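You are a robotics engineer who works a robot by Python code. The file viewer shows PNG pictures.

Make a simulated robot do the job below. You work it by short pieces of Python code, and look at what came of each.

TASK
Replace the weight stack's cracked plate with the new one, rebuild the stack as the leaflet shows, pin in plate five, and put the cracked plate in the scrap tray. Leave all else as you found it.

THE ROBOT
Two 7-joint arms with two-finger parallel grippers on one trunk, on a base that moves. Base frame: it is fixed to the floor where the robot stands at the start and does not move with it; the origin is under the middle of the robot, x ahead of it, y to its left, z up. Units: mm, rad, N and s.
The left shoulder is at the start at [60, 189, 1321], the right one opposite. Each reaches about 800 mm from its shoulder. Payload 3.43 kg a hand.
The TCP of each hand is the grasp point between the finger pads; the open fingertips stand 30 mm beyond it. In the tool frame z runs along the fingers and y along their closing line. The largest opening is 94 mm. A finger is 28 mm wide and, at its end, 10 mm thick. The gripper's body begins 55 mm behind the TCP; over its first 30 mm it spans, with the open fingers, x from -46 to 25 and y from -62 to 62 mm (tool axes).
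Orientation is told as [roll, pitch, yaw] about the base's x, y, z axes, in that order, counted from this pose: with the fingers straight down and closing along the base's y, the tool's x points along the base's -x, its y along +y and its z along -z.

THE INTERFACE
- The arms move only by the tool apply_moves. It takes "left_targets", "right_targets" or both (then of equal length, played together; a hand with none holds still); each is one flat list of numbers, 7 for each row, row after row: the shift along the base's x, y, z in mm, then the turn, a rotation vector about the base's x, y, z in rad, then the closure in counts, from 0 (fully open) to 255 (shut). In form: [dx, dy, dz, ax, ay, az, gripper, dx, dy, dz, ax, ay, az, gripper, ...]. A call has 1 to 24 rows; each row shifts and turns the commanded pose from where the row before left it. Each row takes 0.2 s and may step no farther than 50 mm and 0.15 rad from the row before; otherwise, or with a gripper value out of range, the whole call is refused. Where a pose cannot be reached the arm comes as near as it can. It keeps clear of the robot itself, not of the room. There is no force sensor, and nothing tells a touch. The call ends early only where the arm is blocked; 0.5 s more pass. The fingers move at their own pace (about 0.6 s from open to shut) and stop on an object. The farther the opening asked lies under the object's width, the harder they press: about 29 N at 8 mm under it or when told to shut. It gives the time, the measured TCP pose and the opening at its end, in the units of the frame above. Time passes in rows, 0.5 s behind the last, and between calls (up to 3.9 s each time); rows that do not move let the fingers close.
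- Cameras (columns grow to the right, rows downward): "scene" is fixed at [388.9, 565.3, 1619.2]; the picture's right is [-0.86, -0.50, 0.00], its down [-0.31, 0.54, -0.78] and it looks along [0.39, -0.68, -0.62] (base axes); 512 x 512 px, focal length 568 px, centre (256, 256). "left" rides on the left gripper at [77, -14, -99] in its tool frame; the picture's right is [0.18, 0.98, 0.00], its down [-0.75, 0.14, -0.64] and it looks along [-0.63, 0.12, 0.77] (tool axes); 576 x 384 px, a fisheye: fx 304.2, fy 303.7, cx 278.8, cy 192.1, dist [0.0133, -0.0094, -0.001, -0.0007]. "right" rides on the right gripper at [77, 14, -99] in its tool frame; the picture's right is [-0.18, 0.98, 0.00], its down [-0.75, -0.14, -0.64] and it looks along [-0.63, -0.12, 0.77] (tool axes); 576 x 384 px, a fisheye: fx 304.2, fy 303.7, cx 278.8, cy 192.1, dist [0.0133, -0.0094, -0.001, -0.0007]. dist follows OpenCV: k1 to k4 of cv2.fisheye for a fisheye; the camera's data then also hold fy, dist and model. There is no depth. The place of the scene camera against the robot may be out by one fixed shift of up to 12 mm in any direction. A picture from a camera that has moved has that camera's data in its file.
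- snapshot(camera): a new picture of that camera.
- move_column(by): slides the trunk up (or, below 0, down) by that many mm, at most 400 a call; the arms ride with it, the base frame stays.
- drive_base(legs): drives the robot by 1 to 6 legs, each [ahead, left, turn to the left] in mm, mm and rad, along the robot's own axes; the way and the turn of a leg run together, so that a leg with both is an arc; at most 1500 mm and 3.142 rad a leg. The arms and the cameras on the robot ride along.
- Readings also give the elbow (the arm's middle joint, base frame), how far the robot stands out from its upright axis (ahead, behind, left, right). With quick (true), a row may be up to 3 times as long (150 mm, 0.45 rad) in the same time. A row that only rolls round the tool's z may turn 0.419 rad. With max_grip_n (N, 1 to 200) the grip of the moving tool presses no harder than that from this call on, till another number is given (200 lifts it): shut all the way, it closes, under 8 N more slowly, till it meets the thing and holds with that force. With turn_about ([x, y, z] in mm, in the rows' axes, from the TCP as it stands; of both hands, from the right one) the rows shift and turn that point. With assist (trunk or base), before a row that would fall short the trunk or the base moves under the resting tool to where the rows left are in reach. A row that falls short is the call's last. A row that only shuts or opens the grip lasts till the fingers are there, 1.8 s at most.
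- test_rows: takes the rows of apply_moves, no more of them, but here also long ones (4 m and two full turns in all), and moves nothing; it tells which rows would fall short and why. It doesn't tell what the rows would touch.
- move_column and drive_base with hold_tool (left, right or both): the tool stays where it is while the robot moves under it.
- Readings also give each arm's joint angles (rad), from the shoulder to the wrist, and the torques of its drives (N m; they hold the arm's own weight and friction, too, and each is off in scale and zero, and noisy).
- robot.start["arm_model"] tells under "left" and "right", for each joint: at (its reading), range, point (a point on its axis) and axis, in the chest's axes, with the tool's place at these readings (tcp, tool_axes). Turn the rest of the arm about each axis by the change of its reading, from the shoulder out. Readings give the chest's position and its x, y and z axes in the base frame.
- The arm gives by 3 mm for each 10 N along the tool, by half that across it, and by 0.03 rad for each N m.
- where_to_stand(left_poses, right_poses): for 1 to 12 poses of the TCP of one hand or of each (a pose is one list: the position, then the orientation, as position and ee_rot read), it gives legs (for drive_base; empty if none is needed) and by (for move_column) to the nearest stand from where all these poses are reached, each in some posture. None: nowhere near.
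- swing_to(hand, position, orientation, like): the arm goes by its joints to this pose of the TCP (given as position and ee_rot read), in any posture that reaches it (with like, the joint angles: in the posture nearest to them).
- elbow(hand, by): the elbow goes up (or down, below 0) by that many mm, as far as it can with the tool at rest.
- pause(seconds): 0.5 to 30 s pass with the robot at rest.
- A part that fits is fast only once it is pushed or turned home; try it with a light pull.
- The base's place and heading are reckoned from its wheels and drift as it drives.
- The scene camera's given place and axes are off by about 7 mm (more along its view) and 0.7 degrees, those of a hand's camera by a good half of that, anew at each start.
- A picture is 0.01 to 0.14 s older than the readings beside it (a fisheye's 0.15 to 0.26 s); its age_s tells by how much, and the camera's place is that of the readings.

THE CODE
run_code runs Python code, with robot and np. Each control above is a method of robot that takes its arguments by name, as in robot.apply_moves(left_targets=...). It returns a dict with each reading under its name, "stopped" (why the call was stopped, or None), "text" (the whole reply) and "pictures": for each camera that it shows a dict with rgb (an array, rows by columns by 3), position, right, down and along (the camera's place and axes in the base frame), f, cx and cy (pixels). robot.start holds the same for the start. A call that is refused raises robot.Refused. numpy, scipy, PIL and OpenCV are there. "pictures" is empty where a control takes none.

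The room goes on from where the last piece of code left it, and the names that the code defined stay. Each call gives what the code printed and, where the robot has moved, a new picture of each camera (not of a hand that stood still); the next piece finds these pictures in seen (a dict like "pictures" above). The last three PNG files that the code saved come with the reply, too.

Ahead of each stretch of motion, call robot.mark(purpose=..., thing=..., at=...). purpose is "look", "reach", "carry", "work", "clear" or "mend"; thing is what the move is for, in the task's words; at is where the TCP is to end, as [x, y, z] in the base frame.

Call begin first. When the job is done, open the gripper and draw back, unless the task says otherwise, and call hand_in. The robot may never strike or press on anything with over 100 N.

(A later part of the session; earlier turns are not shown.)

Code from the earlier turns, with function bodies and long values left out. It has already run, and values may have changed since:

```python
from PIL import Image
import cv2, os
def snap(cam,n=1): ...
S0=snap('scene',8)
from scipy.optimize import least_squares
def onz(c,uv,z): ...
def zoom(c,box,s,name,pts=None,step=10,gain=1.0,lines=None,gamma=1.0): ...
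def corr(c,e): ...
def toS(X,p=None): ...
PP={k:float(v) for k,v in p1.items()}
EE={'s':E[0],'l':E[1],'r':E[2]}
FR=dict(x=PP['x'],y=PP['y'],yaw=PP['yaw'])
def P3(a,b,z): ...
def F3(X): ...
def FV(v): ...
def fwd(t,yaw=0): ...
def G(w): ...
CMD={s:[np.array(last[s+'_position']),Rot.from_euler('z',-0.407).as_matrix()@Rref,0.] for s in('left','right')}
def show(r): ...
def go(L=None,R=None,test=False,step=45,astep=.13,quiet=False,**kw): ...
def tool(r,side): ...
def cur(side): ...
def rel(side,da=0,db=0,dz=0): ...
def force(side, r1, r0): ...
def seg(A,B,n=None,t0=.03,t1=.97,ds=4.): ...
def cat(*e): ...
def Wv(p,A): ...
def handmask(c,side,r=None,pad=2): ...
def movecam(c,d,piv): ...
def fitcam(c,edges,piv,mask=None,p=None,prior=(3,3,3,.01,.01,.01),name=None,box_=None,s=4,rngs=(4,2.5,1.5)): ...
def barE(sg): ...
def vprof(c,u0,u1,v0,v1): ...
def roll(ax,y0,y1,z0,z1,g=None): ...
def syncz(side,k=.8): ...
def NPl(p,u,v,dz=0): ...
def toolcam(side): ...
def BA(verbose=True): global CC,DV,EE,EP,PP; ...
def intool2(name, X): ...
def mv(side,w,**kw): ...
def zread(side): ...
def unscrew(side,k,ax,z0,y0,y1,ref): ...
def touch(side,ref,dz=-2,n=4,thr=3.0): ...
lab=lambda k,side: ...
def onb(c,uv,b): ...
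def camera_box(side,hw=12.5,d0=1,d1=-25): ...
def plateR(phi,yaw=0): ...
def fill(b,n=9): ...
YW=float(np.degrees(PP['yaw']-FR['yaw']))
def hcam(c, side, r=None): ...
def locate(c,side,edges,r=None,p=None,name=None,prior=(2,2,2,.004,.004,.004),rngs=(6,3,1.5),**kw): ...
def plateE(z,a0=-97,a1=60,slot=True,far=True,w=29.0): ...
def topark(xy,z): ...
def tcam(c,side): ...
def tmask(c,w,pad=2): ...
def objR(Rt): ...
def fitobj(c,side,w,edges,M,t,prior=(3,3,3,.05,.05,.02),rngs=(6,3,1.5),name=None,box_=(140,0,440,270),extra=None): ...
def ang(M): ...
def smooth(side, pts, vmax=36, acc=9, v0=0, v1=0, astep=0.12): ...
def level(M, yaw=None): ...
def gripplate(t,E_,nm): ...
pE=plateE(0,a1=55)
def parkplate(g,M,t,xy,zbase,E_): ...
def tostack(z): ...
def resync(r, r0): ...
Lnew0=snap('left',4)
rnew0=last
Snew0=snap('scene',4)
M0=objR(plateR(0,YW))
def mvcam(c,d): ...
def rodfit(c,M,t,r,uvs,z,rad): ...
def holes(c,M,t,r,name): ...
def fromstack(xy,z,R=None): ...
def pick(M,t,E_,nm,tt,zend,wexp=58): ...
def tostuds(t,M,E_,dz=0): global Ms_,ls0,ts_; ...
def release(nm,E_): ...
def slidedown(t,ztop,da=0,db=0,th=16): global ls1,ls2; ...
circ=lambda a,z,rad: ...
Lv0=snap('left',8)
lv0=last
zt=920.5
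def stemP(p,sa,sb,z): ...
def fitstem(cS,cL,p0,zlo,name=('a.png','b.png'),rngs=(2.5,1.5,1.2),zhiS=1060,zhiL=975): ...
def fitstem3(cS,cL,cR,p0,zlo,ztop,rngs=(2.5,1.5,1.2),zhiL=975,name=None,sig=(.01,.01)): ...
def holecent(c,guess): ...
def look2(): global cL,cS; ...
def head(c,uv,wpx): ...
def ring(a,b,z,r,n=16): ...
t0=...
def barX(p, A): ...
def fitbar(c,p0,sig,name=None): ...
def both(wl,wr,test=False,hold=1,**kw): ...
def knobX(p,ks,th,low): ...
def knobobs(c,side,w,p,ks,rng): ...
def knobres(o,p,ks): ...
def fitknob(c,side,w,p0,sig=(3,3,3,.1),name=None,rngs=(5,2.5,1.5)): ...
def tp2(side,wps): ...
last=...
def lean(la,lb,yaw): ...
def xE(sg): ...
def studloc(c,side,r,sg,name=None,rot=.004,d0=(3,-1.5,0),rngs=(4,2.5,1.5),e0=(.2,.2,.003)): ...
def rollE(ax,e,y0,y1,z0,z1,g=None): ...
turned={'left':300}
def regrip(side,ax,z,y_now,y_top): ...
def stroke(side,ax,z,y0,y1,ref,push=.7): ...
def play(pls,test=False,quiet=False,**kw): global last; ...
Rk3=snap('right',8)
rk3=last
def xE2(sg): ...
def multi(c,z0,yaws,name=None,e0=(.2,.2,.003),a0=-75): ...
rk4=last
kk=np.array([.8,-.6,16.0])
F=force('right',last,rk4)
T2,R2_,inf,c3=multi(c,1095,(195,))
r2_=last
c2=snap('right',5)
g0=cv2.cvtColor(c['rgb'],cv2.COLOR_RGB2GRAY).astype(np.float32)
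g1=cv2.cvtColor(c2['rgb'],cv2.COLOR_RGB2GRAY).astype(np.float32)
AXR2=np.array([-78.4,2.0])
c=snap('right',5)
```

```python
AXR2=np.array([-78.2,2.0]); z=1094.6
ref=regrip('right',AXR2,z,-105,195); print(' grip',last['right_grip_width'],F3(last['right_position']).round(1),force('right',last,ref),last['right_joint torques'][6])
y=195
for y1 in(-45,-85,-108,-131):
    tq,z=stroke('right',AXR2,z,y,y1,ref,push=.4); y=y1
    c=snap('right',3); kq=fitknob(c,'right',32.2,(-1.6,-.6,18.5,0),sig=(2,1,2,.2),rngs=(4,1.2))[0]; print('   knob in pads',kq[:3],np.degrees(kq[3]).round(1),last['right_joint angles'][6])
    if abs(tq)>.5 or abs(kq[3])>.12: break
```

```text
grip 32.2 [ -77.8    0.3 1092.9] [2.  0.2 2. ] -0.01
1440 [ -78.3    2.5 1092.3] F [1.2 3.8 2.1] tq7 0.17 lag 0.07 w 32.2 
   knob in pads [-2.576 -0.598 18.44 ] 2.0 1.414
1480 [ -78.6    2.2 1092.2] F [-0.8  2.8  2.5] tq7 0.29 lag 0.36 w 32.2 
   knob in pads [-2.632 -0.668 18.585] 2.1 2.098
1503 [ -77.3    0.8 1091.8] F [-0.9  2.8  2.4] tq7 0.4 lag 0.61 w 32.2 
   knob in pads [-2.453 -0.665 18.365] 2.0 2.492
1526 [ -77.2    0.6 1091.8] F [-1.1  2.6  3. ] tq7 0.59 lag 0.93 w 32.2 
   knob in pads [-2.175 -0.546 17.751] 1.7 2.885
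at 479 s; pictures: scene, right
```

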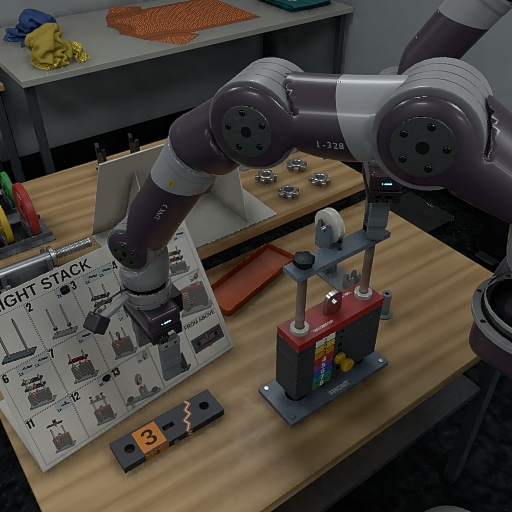

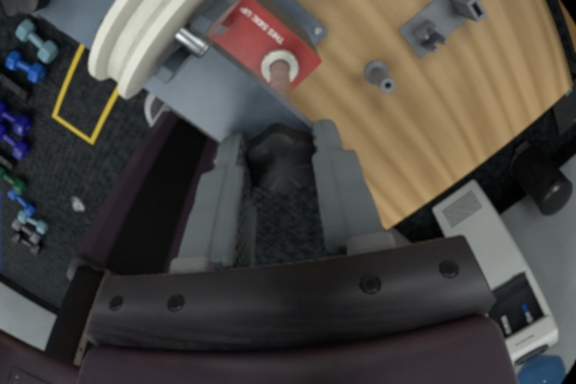

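```python
robot.mark(purpose="clear",thing="right knob",at=list(P3(-300,-20,1135)))
go(R=[(None,None,G(50))],quiet=True)
c0=cur('right')
w=smooth('right',[((c0[0]-1,c0[1],1130),None,18),((-300,-20,1138),fwd(0,-60))],vmax=34,acc=12,astep=.145)
go(R=w,test=True,astep=.151)
go(R=w+[(None,None,None)],astep=.151)
Sf=snap('scene',10); Rf1=snap('right',6)
ims=[]
for n in [S0,Sf]:
    zoom(n,(255,195,405,430),4.6,'a.png',step=0,gain=1.5); ims.append(Image.open('a.png').copy())
im=Image.new('RGB',(690*2,1081))
for i,x in enumerate(ims): im.paste(x,(690*i,0))
im.save('a.png')
zoom(Lv0,(395,25,485,180),8,'b.png',step=10,gain=1.3)
```

```text
right 13 every row is in reach
left at [298.1  76.  964.1] err [ 1.1 -2.  -0.9] rot err deg [-0.17 -0.34  0.24] w 74.3 q [0.513, 1.082, 0.401, 1.077, 0.01, 0.578, -2.105] tq [-0.27, -16.63, -9.14, -3.65, 0.01, -0.11, 0.03] elbow [ 207.  -79. 1380.]
right at [-302.3  -21.1 1136.6] err [-2.3 -1.1 -1.4] rot err deg [ 0.2  -0.12  0.29] w 50.2 q [-0.04, 0.161, 0.625, 1.897, -0.003, 0.463, 1.098] tq [-0.03, -9.68, -8.32, -3.76, -0.01, 0.04, 0.03] elbow [-309. -175. 1567.]
t 482.8 stopped None chest [-129.9 -397.5 1324.2]
at 483 s; pictures: scene, right, a.png, b.png
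```

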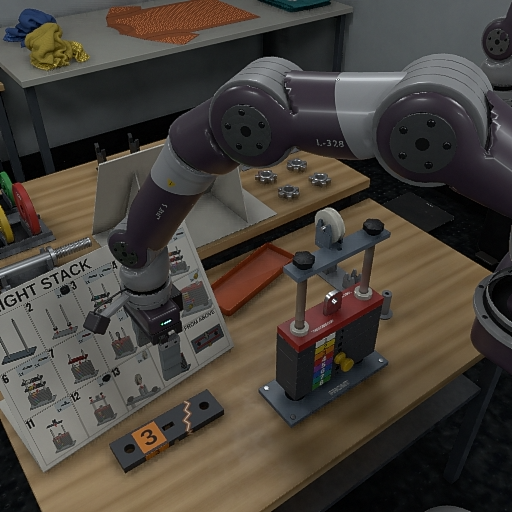

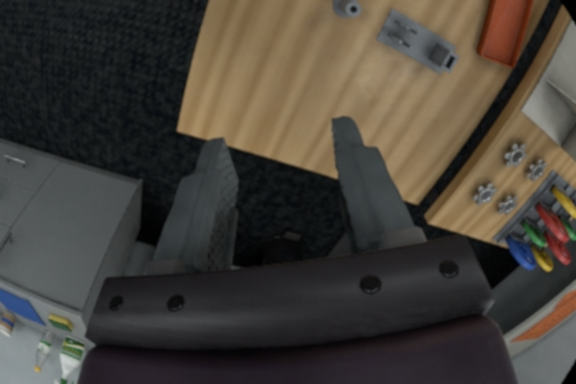

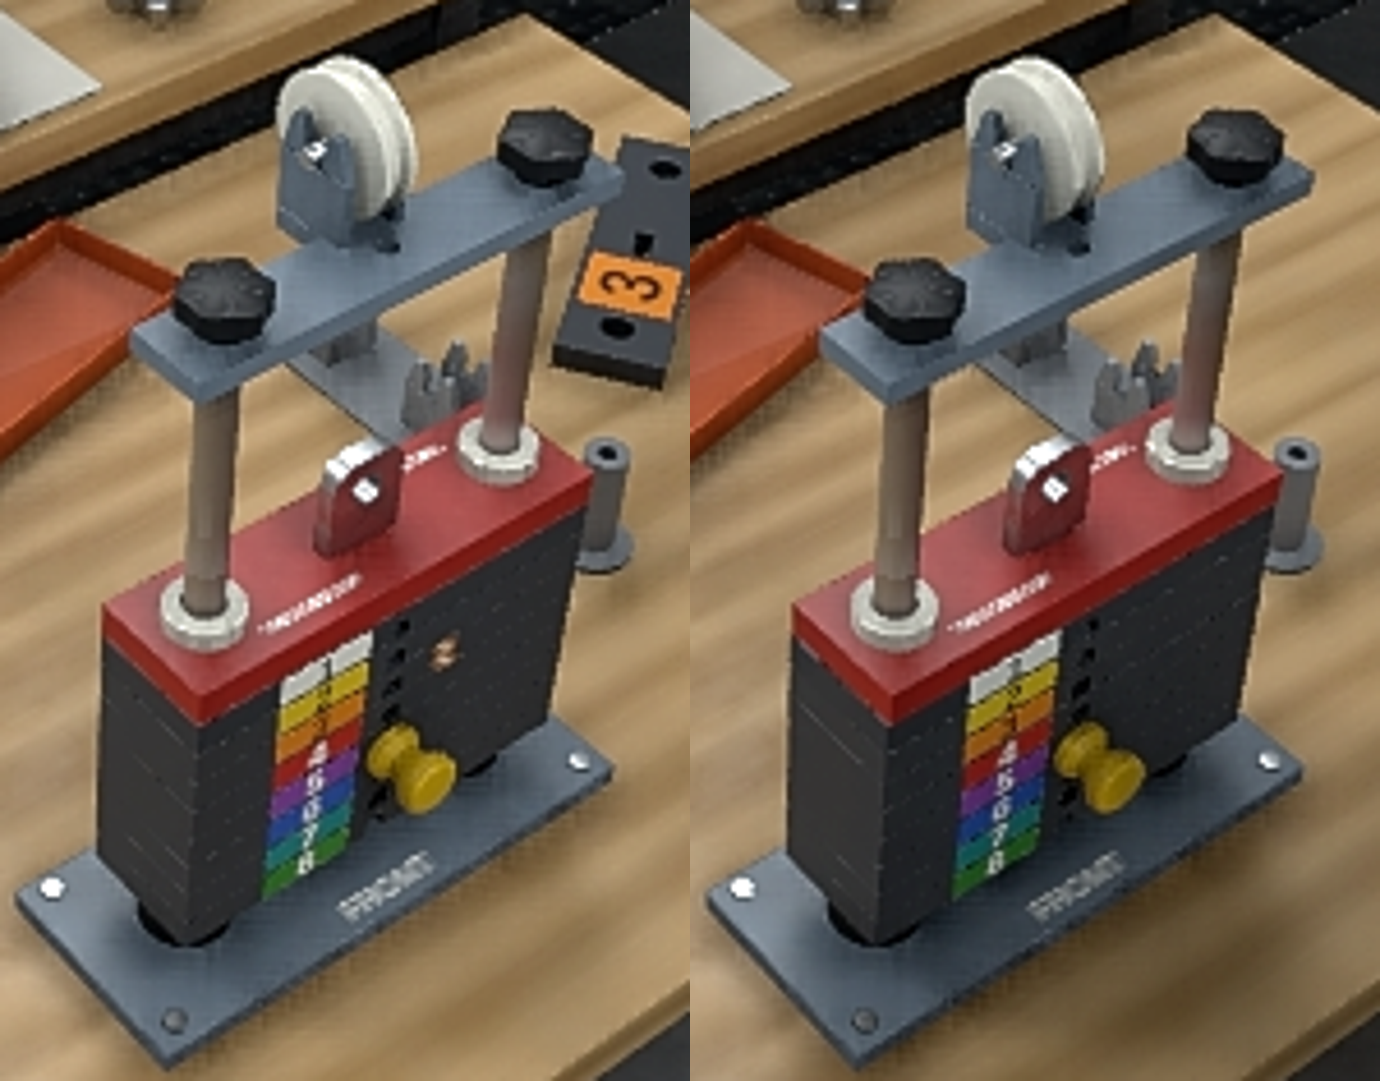

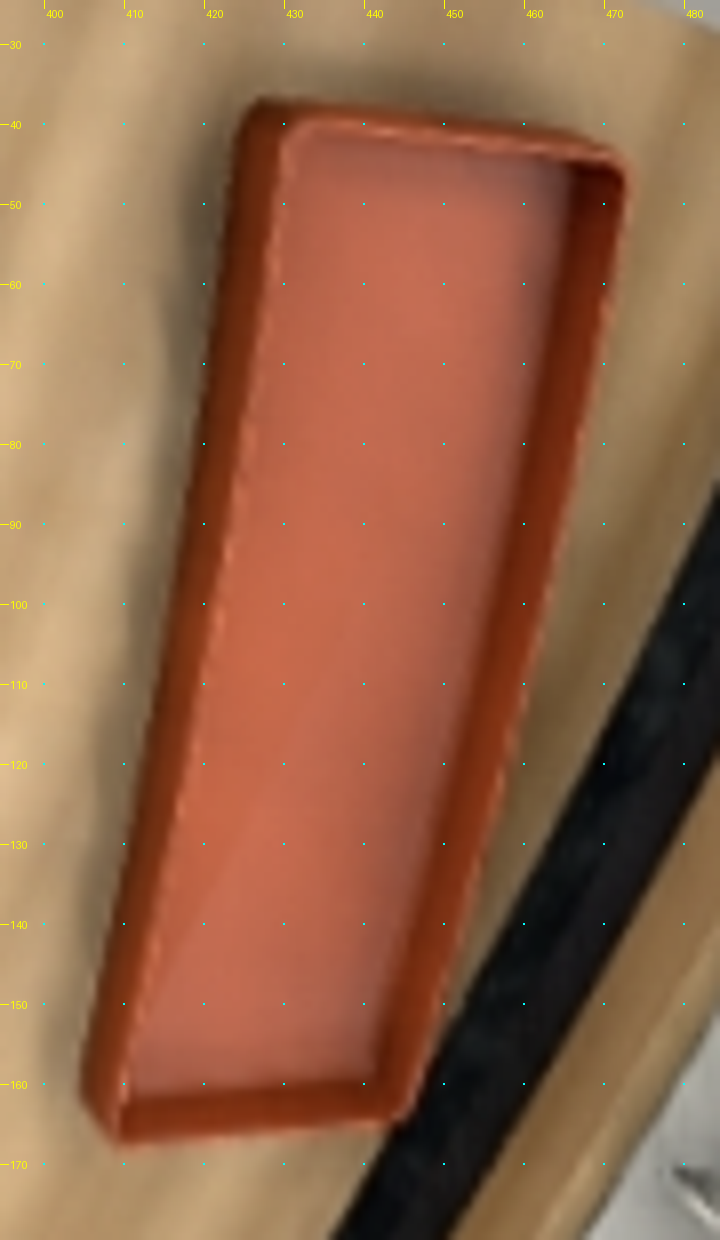

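```python
T_,R_,inf,cV=locate(Lv0,'left',cat(seg((-97,-29,zt),(60,-29,zt)),seg((-97,29,zt),(60,29,zt)),seg((-100,-27,zt),(-100,27,zt)),seg((-11,-5,zt),(11,-5,zt),n=6),seg((11,-5,zt),(11,5,zt),n=4),seg((-11,-5,zt),(-11,5,zt),n=4)),r=lv0,prior=(5,4,2,.001,.001,.001),rngs=(8,4,1.5)); print(F3(T_)-F3(lv0['left_position']),inf)
cSs=corr(Snew0,EE['s'])
def trayX(p,sl,sw,z,out=0):
    sl=np.atleast_1d(sl).astype(float); sw=np.atleast_1d(sw).astype(float); n=max(len(sl),len(sw)); sl=sl*np.ones(n); sw=sw*np.ones(n)
    l=sl*(p[3]+out); w_=sw*(p[4]+out); t=np.radians(p[2])
    return Wv(PP,np.c_[p[0]+l*np.cos(t)+w_*np.sin(t),p[1]-l*np.sin(t)+w_*np.cos(t),np.full(n,z)])
# points on edges: (camera, edge, level, pixel); edge: N near side, F far side, A left end, B right end
OB=[(cV,'N','t',(428.6,50)),(cV,'N','t',(423.5,90)),(cV,'N','t',(411.2,152)),(cV,'F','t',(471.6,58)),(cV,'F','t',(464.2,100)),(cV,'F','t',(449,155)),(cV,'A','t',(440,39.3)),(cV,'A','t',(460,41.3)),(cV,'B','t',(415,167.3)),(cV,'B','t',(440,165.3)),
    (cV,'N','b',(422.6,50)),(cV,'N','b',(417,90)),(cV,'N','b',(406.5,150)),(cV,'A','b',(440,37.8)),
    (cSs,'N','t',(240,300.9)),(cSs,'N','t',(280,268)),(cSs,'F','t',(220,277.6)),(cSs,'F','t',(255,250)),(cSs,'B','t',(280,248.3)),(cSs,'N','b',(240,307.5)),(cSs,'N','b',(280,273.8)),(cSs,'A','b',(223,313))]
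def fres(p):
    r=[]
    for c,e_,lv,uv in OB:
        z=p[5] if lv=='t' else 738.5; X=toS(onz(c,uv,z),PP); t=np.radians(p[2]); d=X[:2]-p[:2]
        l=d[0]*np.cos(t)-d[1]*np.sin(t); w_=d[0]*np.sin(t)+d[1]*np.cos(t); o=0 if lv=='t' else p[6]
        r.append({'N':-w_-p[4]+o,'F':w_-p[4]+o,'A':l-p[3]+o,'B':-l-p[3]+o}[e_])
    return np.r_[r,p[6]/.5]
so=least_squares(fres,[-55,330,16,125,45,755,0]); TR=so.x; print(TR,so.fun.round(1))
L=[trayX(TR,[1,1,-1,-1,1],[1,-1,-1,1,1],z) for z in(TR[5],738.5)]
zoom(cV,(395,25,485,180),6,'a.png',lines=L,step=0,gain=1.3); zoom(cSs,(200,230,320,330),8,'b.png',lines=L,step=0,gain=1.3)
for uv in[(465.3,50),(456.5,100),(441.5,155)]:
    X=toS(onz(cV,uv,741),PP); t=np.radians(TR[2]); d=X[:2]-TR[:2]; print('far floor edge',d[0]*np.sin(t)+d[1]*np.cos(t))
```

```text
[ 5.716 -1.952  0.443] (98, 0.15)
[-52.741 327.615  15.077 125.282  45.243 757.761   0.416] [-0.  -1.   0.3 -0.1  2.6  0.6  1.5  1.5 -0.1  1.2  0.1  0.7  0.5  0.2 -0.6  0.1 -2.6 -0.6 -1.1  0.1 -0.  -3.2  0.8]
far floor edge 41.5680765503393
far floor edge 43.16738017893954
far floor edge 40.05524742503546
at 483 s; pictures: a.png, b.png
```

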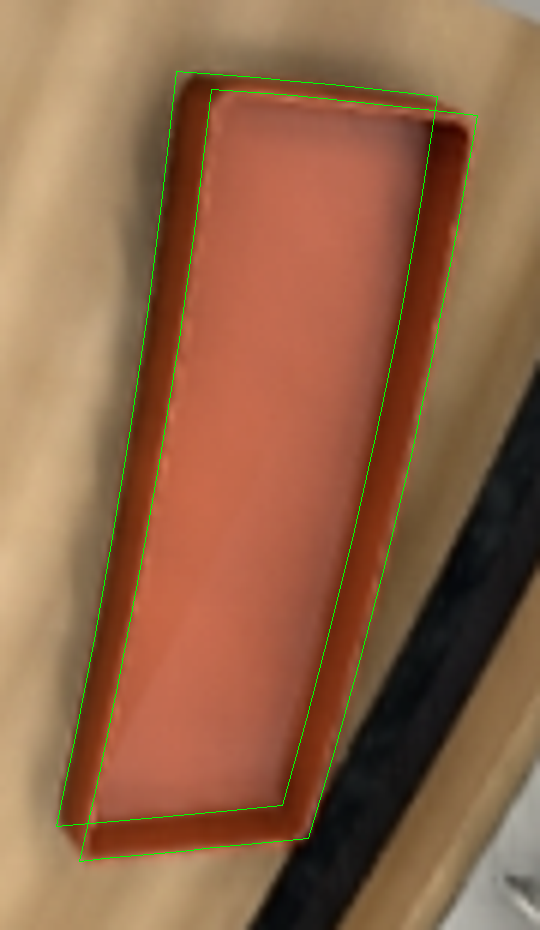

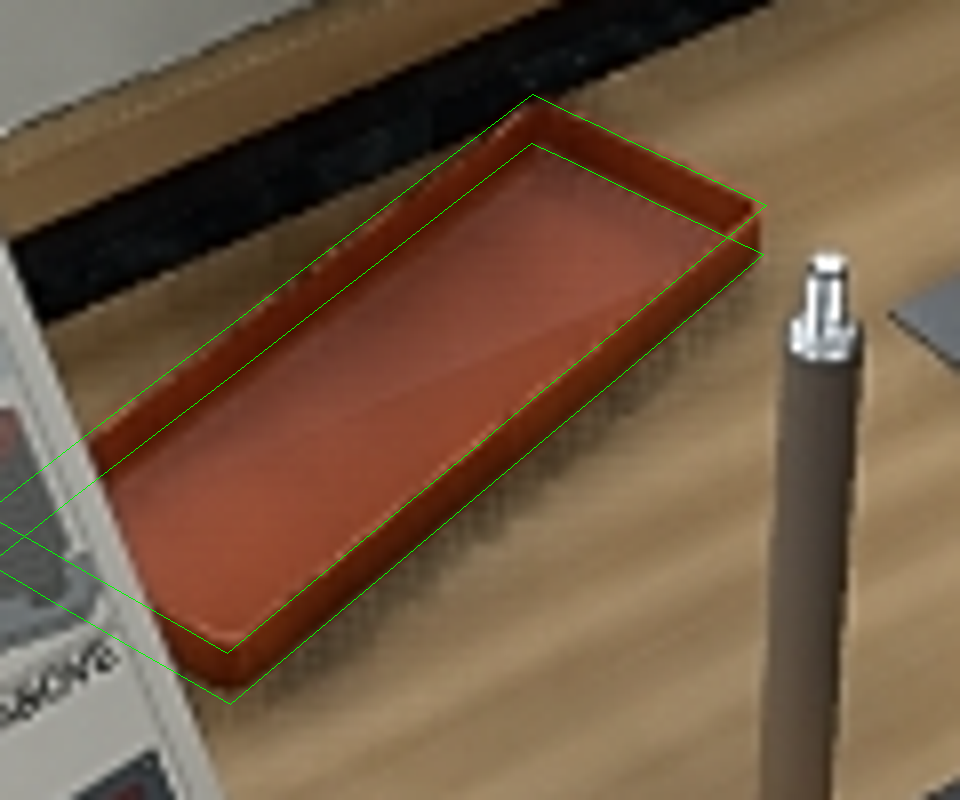

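```python
zoom(Rf1,(0,100,300,384),4,'a.png',step=20,gain=1.6); zoom(Rk3,(420,20,576,384),3.2,'b.png',step=20,gain=1.6)
cA=hcam(Rf1,'right',last); cB=hcam(Rk3,'right',rk3)
for uv in[(143,181),(0,140),(140,240)]: print('Rf1',uv,F3(onz(cA,uv,0)),F3(onz(cA,uv,900)))
for uv in[(512,138),(467,230),(576,150)]: print('Rk3',uv,F3(onz(cB,uv,0)),F3(onz(cB,uv,900)))
cC=hcam(Lnew0,'left',rnew0)
for uv in[(72,166),(112,194),(0,102),(30,125)]: print('Lnew0',uv,F3(onz(cC,uv,0)))
zoom(Lnew0,(0,60,200,384),3.6,'c.png',step=20,gain=1.6)
```

```text
Rf1 (143, 181) [-1383.266  -431.495     0.   ] [-540.824 -152.275  900.   ]
Rf1 (0, 140) [-1388.443 -1501.398     0.   ] [-542.225 -441.662  900.   ]
Rf1 (140, 240) [-1917.582  -439.203     0.   ] [-685.346 -154.36   900.   ]
Rk3 (512, 138) [-1402.221  -464.869     0.   ] [-403.026  -55.658  900.   ]
Rk3 (467, 230) [-1450.466 -1197.972     0.   ] [-415.055 -238.444  900.   ]
Rk3 (576, 150) [-2114.508  -438.526     0.   ] [-580.622  -49.089  900.   ]
Lnew0 (72, 166) [-1452.137  -159.826     0.   ]
Lnew0 (112, 194) [-1464.688   100.123     0.   ]
Lnew0 (0, 102) [-1381.746  -701.514     0.   ]
Lnew0 (30, 125) [-1382.576  -467.407     0.   ]
at 483 s; pictures: a.png, b.png, c.png
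```

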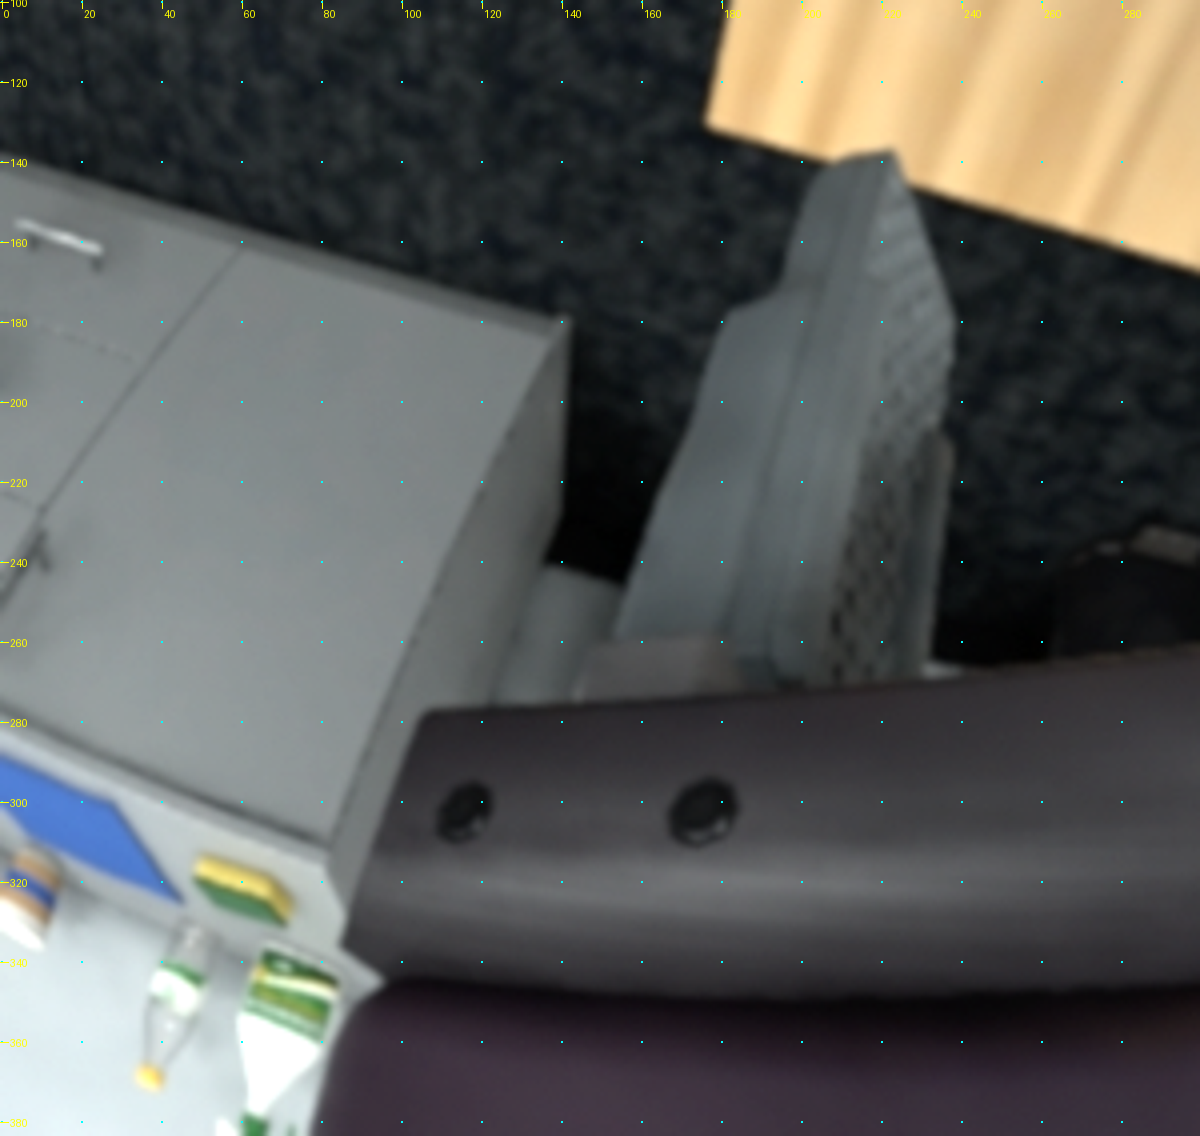

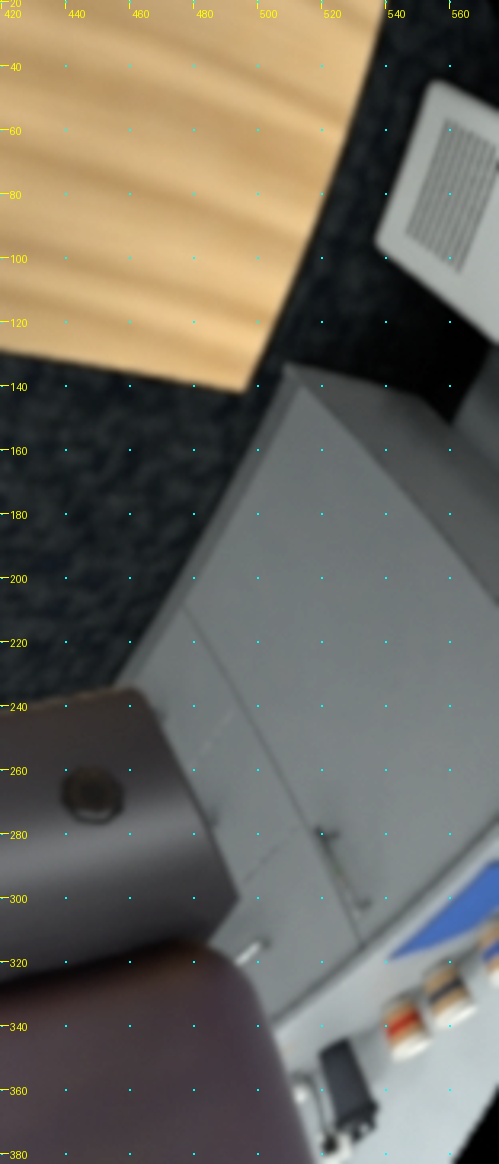

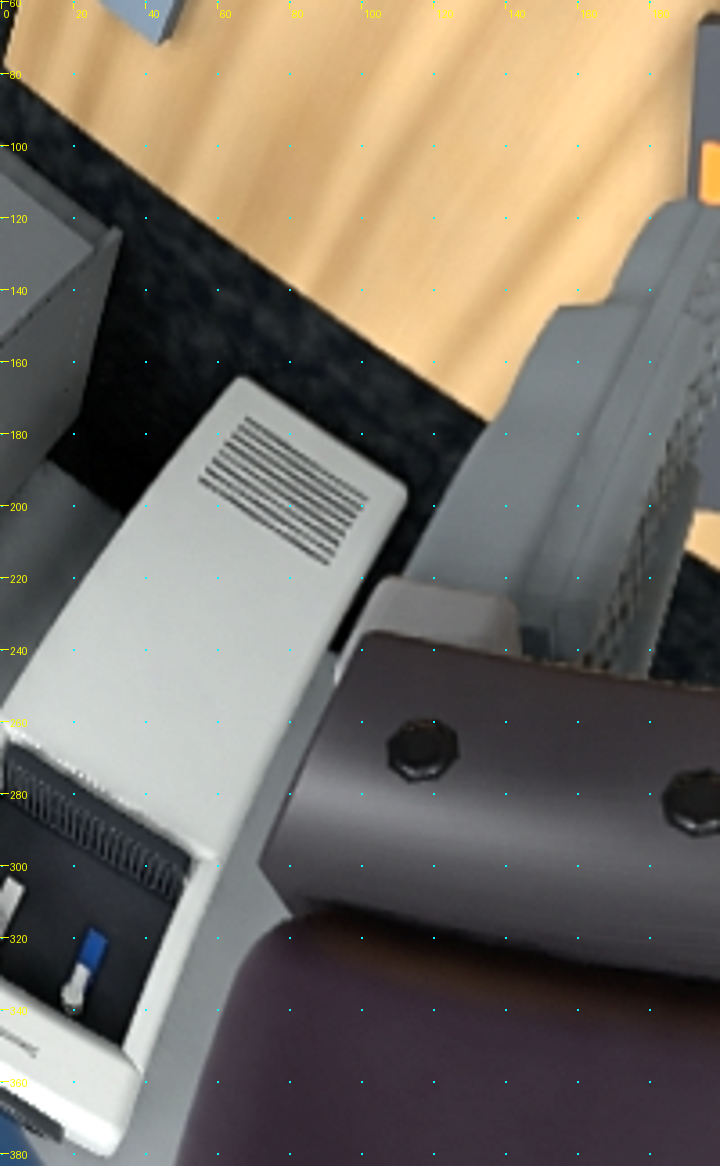

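```python
import inspect
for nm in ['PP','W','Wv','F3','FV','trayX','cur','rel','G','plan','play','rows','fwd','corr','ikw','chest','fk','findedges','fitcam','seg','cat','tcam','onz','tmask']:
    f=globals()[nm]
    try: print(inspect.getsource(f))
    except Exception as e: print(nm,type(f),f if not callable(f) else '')
print(CMD); print(M0,t0); print(TR); print(FR); print(YW)
show(last)
c=snap('scene',3); zoom(c,(0,0,512,512),2,'s.png',step=0)
c=snap('left',3); zoom(c,(0,0,576,384),2,'l.png',step=0)
```

```text
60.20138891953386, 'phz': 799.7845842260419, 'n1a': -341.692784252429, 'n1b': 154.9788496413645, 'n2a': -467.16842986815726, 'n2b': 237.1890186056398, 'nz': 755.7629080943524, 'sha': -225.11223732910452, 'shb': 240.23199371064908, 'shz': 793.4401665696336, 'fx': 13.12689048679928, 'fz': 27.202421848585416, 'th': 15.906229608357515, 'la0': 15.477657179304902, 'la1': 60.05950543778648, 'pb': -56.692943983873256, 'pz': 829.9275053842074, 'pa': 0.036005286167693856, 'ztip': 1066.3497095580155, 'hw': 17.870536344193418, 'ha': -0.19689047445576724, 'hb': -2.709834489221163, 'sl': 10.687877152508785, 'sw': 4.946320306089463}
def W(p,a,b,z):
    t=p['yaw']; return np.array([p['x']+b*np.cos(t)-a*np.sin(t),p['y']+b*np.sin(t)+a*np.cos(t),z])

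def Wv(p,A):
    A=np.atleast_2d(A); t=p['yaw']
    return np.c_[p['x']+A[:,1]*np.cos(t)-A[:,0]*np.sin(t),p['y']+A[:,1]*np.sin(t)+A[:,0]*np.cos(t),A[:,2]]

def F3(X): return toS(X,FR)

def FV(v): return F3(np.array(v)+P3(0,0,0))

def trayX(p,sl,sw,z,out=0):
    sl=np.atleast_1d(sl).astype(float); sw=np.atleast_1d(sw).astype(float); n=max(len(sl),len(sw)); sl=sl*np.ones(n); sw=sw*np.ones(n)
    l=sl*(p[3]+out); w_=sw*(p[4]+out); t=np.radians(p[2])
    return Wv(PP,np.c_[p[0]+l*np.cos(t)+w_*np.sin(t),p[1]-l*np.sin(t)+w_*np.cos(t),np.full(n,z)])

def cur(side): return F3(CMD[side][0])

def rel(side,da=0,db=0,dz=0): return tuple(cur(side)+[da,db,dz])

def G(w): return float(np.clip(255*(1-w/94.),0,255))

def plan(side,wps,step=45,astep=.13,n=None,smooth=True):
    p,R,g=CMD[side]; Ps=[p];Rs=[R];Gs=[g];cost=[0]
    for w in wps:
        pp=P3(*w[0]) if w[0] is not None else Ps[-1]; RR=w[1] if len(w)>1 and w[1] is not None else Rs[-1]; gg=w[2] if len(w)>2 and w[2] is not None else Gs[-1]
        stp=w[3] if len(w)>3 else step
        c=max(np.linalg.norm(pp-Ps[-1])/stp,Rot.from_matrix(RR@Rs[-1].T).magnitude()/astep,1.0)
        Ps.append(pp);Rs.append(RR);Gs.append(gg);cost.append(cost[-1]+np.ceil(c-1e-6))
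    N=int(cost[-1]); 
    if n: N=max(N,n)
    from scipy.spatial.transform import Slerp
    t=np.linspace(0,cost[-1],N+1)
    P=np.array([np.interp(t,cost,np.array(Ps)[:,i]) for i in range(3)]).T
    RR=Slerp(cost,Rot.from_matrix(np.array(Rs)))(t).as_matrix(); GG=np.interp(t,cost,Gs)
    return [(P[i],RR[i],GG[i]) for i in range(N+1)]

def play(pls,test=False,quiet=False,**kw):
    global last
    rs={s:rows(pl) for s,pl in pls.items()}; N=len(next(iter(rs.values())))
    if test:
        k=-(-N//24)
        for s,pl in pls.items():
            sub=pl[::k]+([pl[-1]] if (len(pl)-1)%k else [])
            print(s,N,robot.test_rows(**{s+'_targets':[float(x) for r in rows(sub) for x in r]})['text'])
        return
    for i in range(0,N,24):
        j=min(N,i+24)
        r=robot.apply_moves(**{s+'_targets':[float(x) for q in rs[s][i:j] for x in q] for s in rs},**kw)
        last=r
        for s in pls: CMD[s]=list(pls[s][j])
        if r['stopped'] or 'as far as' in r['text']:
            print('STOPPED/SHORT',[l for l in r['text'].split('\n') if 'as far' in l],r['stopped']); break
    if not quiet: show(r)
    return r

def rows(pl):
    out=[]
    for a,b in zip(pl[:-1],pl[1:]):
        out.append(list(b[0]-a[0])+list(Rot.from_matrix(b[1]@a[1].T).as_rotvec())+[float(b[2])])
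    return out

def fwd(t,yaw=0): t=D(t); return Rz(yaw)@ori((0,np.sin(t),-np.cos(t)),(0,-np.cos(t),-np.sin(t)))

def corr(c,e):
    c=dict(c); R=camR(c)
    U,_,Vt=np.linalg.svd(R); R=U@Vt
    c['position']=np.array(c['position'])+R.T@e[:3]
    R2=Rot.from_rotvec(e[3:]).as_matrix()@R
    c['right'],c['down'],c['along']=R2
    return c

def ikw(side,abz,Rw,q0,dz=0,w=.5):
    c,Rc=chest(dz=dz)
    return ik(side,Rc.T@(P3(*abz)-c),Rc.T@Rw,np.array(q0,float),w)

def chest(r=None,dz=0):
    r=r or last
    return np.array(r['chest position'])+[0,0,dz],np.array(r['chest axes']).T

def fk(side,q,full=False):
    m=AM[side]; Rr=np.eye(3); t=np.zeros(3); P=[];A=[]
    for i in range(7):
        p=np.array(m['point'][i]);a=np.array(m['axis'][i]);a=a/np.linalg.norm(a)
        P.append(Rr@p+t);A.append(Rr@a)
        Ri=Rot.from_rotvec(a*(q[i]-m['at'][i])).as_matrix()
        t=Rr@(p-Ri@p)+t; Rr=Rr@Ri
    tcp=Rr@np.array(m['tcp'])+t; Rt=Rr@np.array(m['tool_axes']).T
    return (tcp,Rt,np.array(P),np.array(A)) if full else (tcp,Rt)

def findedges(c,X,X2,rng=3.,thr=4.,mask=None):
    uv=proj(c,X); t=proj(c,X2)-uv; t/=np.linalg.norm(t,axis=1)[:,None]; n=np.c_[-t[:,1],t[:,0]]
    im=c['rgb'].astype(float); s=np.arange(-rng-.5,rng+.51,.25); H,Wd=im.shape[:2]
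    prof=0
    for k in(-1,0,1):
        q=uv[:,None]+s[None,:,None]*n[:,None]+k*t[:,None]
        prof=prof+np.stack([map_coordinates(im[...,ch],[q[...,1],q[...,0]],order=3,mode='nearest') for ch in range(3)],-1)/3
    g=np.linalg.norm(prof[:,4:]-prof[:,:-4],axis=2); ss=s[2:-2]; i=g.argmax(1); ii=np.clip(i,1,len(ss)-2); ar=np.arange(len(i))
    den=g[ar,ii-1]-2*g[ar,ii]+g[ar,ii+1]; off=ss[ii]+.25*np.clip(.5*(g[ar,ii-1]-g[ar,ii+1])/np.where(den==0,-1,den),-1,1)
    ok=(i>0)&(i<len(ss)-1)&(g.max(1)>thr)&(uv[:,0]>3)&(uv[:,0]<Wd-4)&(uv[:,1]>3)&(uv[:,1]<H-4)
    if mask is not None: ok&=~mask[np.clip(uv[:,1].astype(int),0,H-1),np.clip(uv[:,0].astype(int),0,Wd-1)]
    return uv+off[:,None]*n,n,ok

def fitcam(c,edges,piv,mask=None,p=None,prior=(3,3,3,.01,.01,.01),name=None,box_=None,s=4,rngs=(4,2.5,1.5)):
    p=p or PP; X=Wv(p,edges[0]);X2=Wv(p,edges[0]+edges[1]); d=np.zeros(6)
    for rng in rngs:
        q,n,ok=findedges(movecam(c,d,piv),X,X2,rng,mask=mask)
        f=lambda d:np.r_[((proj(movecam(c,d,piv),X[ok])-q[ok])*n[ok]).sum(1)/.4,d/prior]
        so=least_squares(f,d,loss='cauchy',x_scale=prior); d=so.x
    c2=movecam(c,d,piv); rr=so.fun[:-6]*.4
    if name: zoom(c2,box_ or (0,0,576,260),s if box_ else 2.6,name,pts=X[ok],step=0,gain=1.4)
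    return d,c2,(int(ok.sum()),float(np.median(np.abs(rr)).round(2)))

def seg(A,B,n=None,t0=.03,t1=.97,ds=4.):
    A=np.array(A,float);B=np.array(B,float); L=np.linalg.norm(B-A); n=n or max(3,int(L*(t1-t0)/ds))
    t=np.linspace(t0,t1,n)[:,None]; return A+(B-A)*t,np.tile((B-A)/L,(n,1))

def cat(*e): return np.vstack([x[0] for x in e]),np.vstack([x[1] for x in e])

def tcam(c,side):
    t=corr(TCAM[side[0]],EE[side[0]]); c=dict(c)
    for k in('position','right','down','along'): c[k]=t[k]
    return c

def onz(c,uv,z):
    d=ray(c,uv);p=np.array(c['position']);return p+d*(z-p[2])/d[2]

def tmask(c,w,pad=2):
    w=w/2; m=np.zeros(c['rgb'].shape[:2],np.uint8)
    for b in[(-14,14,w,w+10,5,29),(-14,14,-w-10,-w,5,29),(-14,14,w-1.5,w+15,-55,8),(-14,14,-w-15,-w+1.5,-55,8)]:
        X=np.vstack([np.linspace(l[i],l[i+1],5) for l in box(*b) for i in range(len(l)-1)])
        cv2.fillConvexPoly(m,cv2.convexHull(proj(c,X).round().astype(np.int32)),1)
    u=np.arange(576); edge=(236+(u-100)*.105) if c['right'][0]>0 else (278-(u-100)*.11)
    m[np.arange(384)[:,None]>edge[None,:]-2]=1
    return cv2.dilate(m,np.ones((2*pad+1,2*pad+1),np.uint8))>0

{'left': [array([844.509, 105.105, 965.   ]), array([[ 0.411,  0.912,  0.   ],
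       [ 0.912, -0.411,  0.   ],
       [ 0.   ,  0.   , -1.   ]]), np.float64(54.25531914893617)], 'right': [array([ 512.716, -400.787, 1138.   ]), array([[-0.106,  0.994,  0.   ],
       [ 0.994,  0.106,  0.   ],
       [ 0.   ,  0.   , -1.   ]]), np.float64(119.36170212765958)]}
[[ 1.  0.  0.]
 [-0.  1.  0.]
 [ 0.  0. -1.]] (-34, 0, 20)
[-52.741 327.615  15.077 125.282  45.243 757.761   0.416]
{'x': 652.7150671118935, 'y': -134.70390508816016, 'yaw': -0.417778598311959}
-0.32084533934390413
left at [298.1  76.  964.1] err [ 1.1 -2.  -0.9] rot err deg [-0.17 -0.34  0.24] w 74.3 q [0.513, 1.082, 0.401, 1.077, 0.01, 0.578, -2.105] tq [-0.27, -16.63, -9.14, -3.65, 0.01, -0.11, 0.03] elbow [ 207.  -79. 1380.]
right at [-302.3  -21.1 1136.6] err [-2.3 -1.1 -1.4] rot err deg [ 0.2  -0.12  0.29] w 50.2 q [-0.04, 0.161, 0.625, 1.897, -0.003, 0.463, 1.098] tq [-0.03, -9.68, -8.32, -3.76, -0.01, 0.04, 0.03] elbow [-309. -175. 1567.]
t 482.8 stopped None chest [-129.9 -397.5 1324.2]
at 483 s; pictures: s.png, l.png
```

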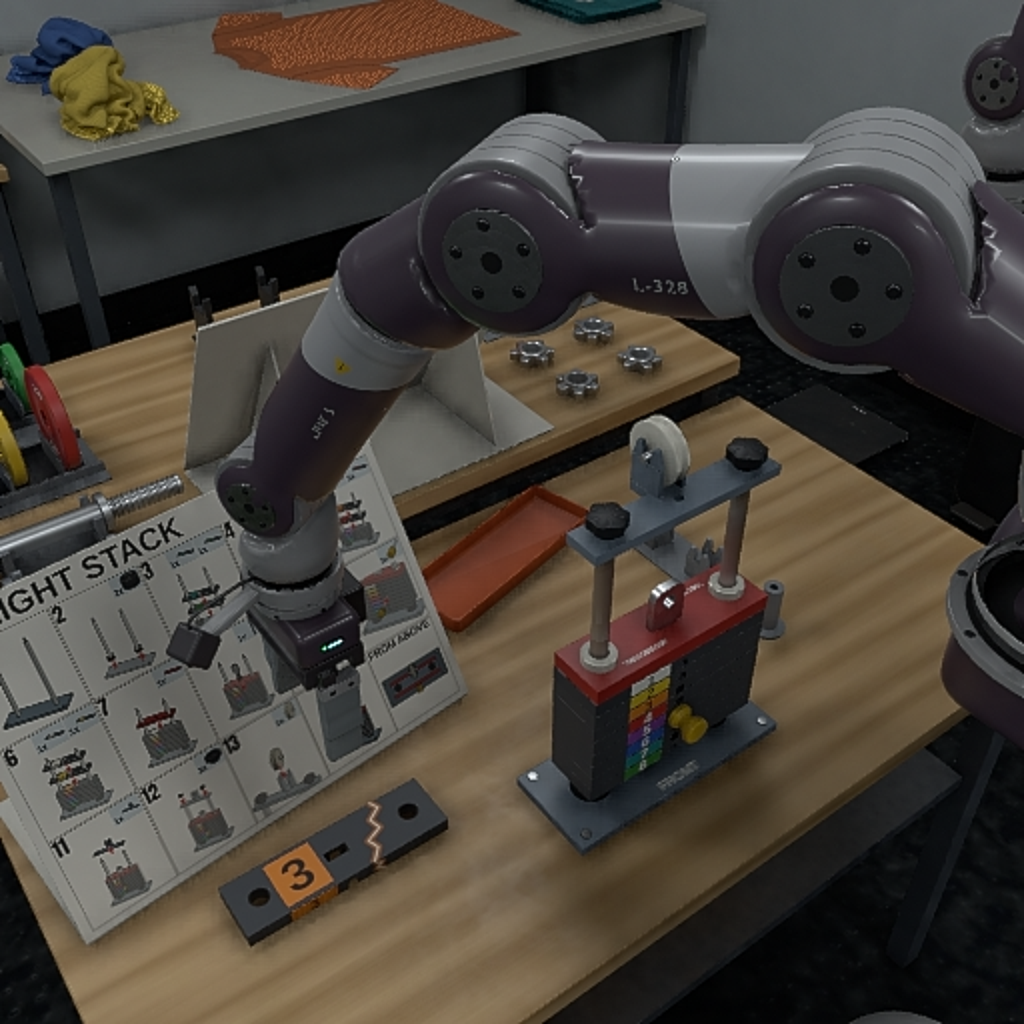

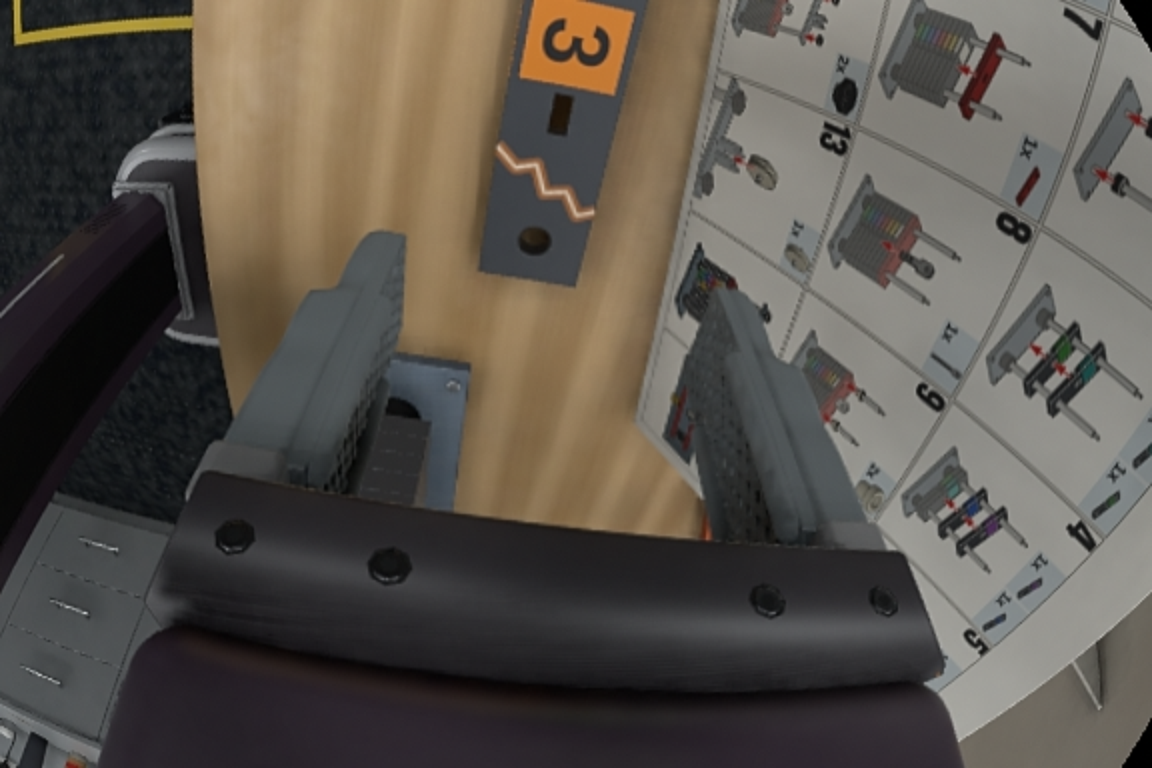

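```python
robot.mark(purpose="reach",thing="cracked plate",at=[float(x) for x in P3(299,78,772)])
r0=last
last=robot.move_column(by=-150)
for s in('left','right'): CMD[s][0]=CMD[s][0]-np.array([0,0,150.])
show(last)
c=snap('left',4)
T_,R_=tool(last,'left'); tg=R_.T@(P3(299,78,755)-T_); print('guess',tg)
M,t,inf=fitobj(c,'left',last['left_grip_width'],pE,M0,tg,prior=(4,4,3,.02,.02,.02),name='l.png',box_=(140,0,440,270)); print(t,ang(M),inf, F3(T_+R_@t))
```

```text
left at [298.4  78.4 815.3] err [1.4 0.4 0.3] rot err deg [-0.17 -0.34  0.24] w 74.3 q [0.511, 1.096, 0.389, 1.077, 0.01, 0.576, -2.103] tq [-0.55, -15.97, -9.49, -4.24, 0.02, -0.07, 0.04] elbow [ 212.  -77. 1228.]
right at [-301.3  -21.2  985.6] err [-1.3 -1.2 -2.4] rot err deg [ 0.2  -0.12  0.29] w 50.2 q [-0.042, 0.164, 0.635, 1.887, -0.005, 0.459, 1.1] tq [0.32, -9.64, -8.34, -4.04, 0.07, 0.03, 0.0] elbow [-310. -174. 1419.]
t 485.1 stopped None chest [-129.7 -396.3 1176.8]
guess [ 0.999 -0.552 60.294]
[ 0.608  1.228 59.911] [ 0.21 -0.4  -0.5 ] (96, 0.15) [298.609  79.778 755.391]
at 485 s; pictures: scene, right, left, l.png
```

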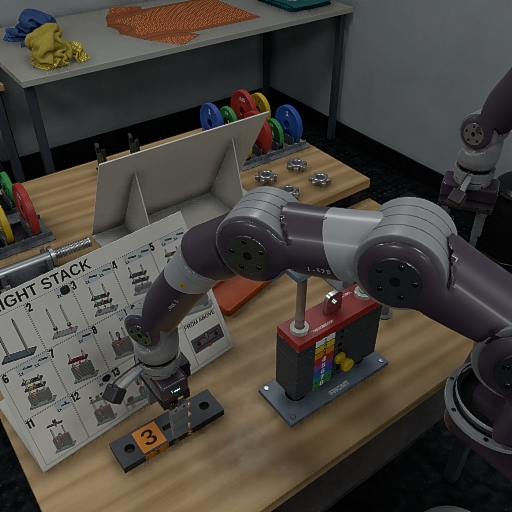

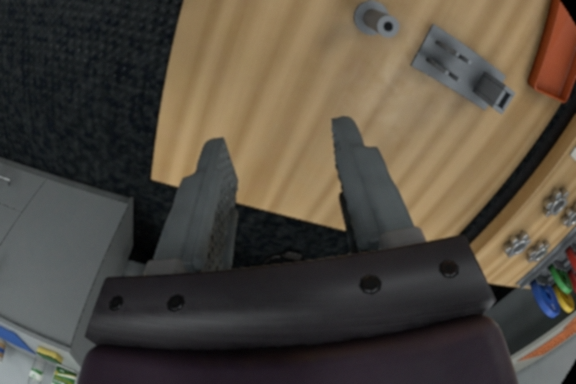

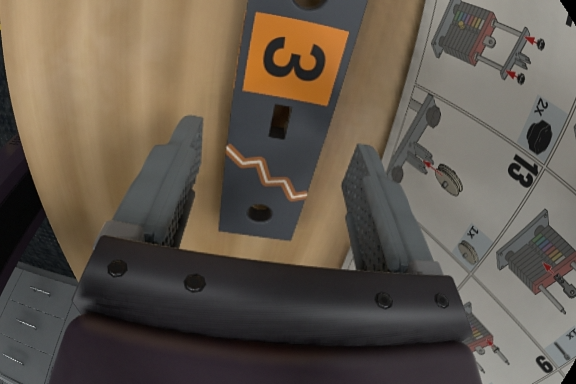

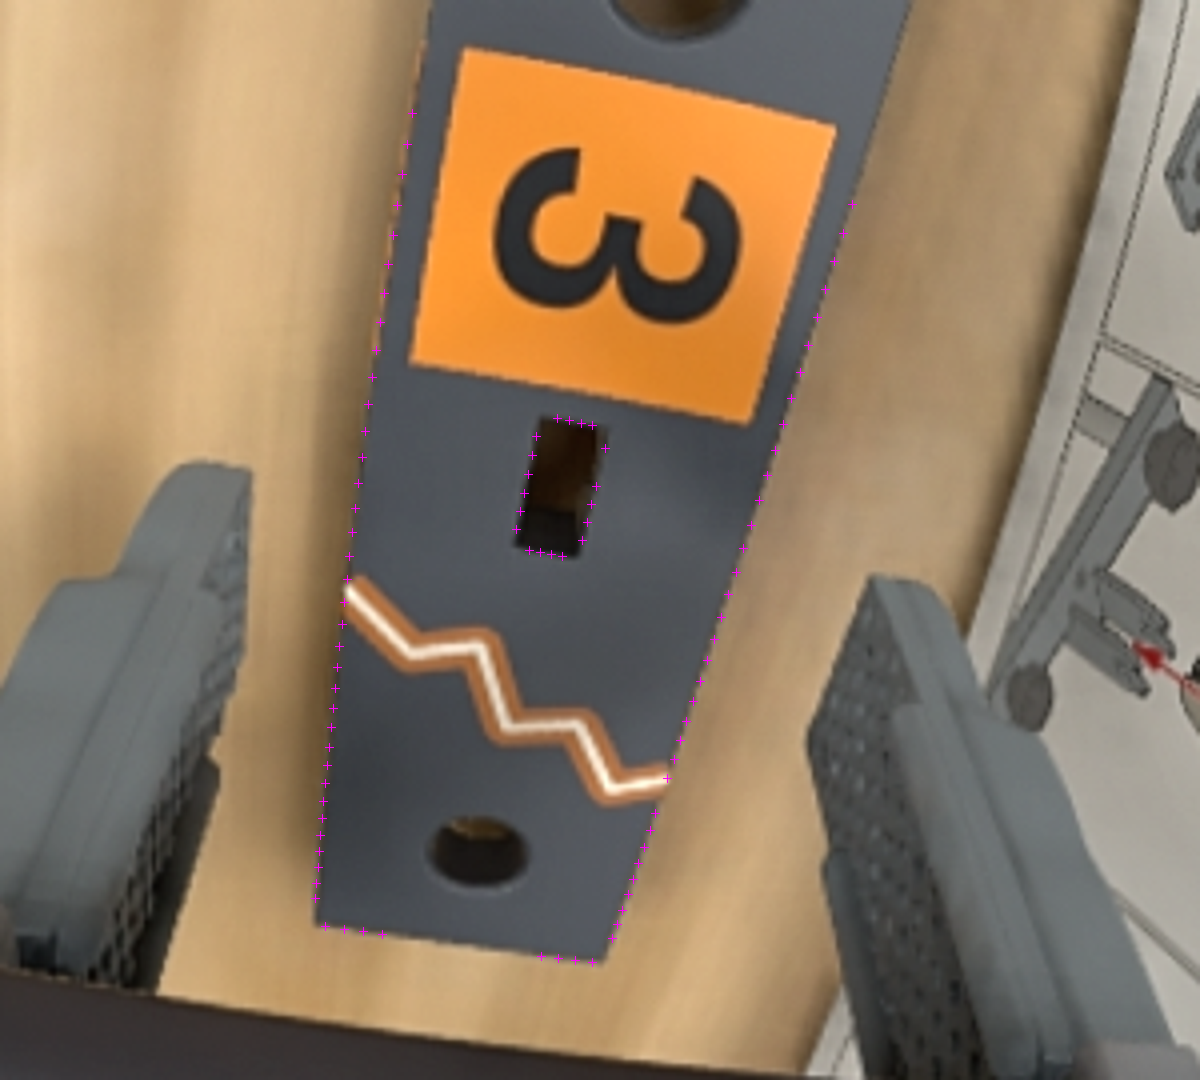

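```python
Mc,tc=pick(M,t,pE,"cracked plate",(0.5,.3,17),[float(x) for x in P3(-56,330,774)])
show(last)
```

```text
[296.849  79.056 772.092] 57.8 [298.809  79.376 772.5  ]
gripped [-0.396  0.331 16.66 ] [ 0.23 -0.58  0.02] (50, 0.15)
load [ -0.4   2.6 -16.9] [298.535  78.513 783.6  ]
lifted [-0.293  0.292 16.514] [ 0.36 -0.85 -0.06] (50, 0.15)
left at [298.5  78.5 783.6] err [ 1.7 -0.5 -0.5] rot err deg [-0.05 -0.23  0.07] w 57.8 q [0.508, 1.19, 0.38, 1.011, 0.007, 0.559, -2.11] tq [-0.2, -22.39, -13.47, -6.7, 0.02, -0.07, 0.01] elbow [ 213.  -74. 1200.]
right at [-301.5  -21.1  985.9] err [-1.5 -1.1 -2.1] rot err deg [ 0.4  -0.1   0.29] w 50.2 q [-0.04, 0.161, 0.637, 1.888, -0.003, 0.457, 1.1] tq [0.39, -9.54, -8.31, -3.56, 0.07, 0.06, 0.0] elbow [-314. -172. 1420.]
t 488.4 stopped None chest [-127.3 -395.9 1176.7]
at 488 s; pictures: scene, left
```

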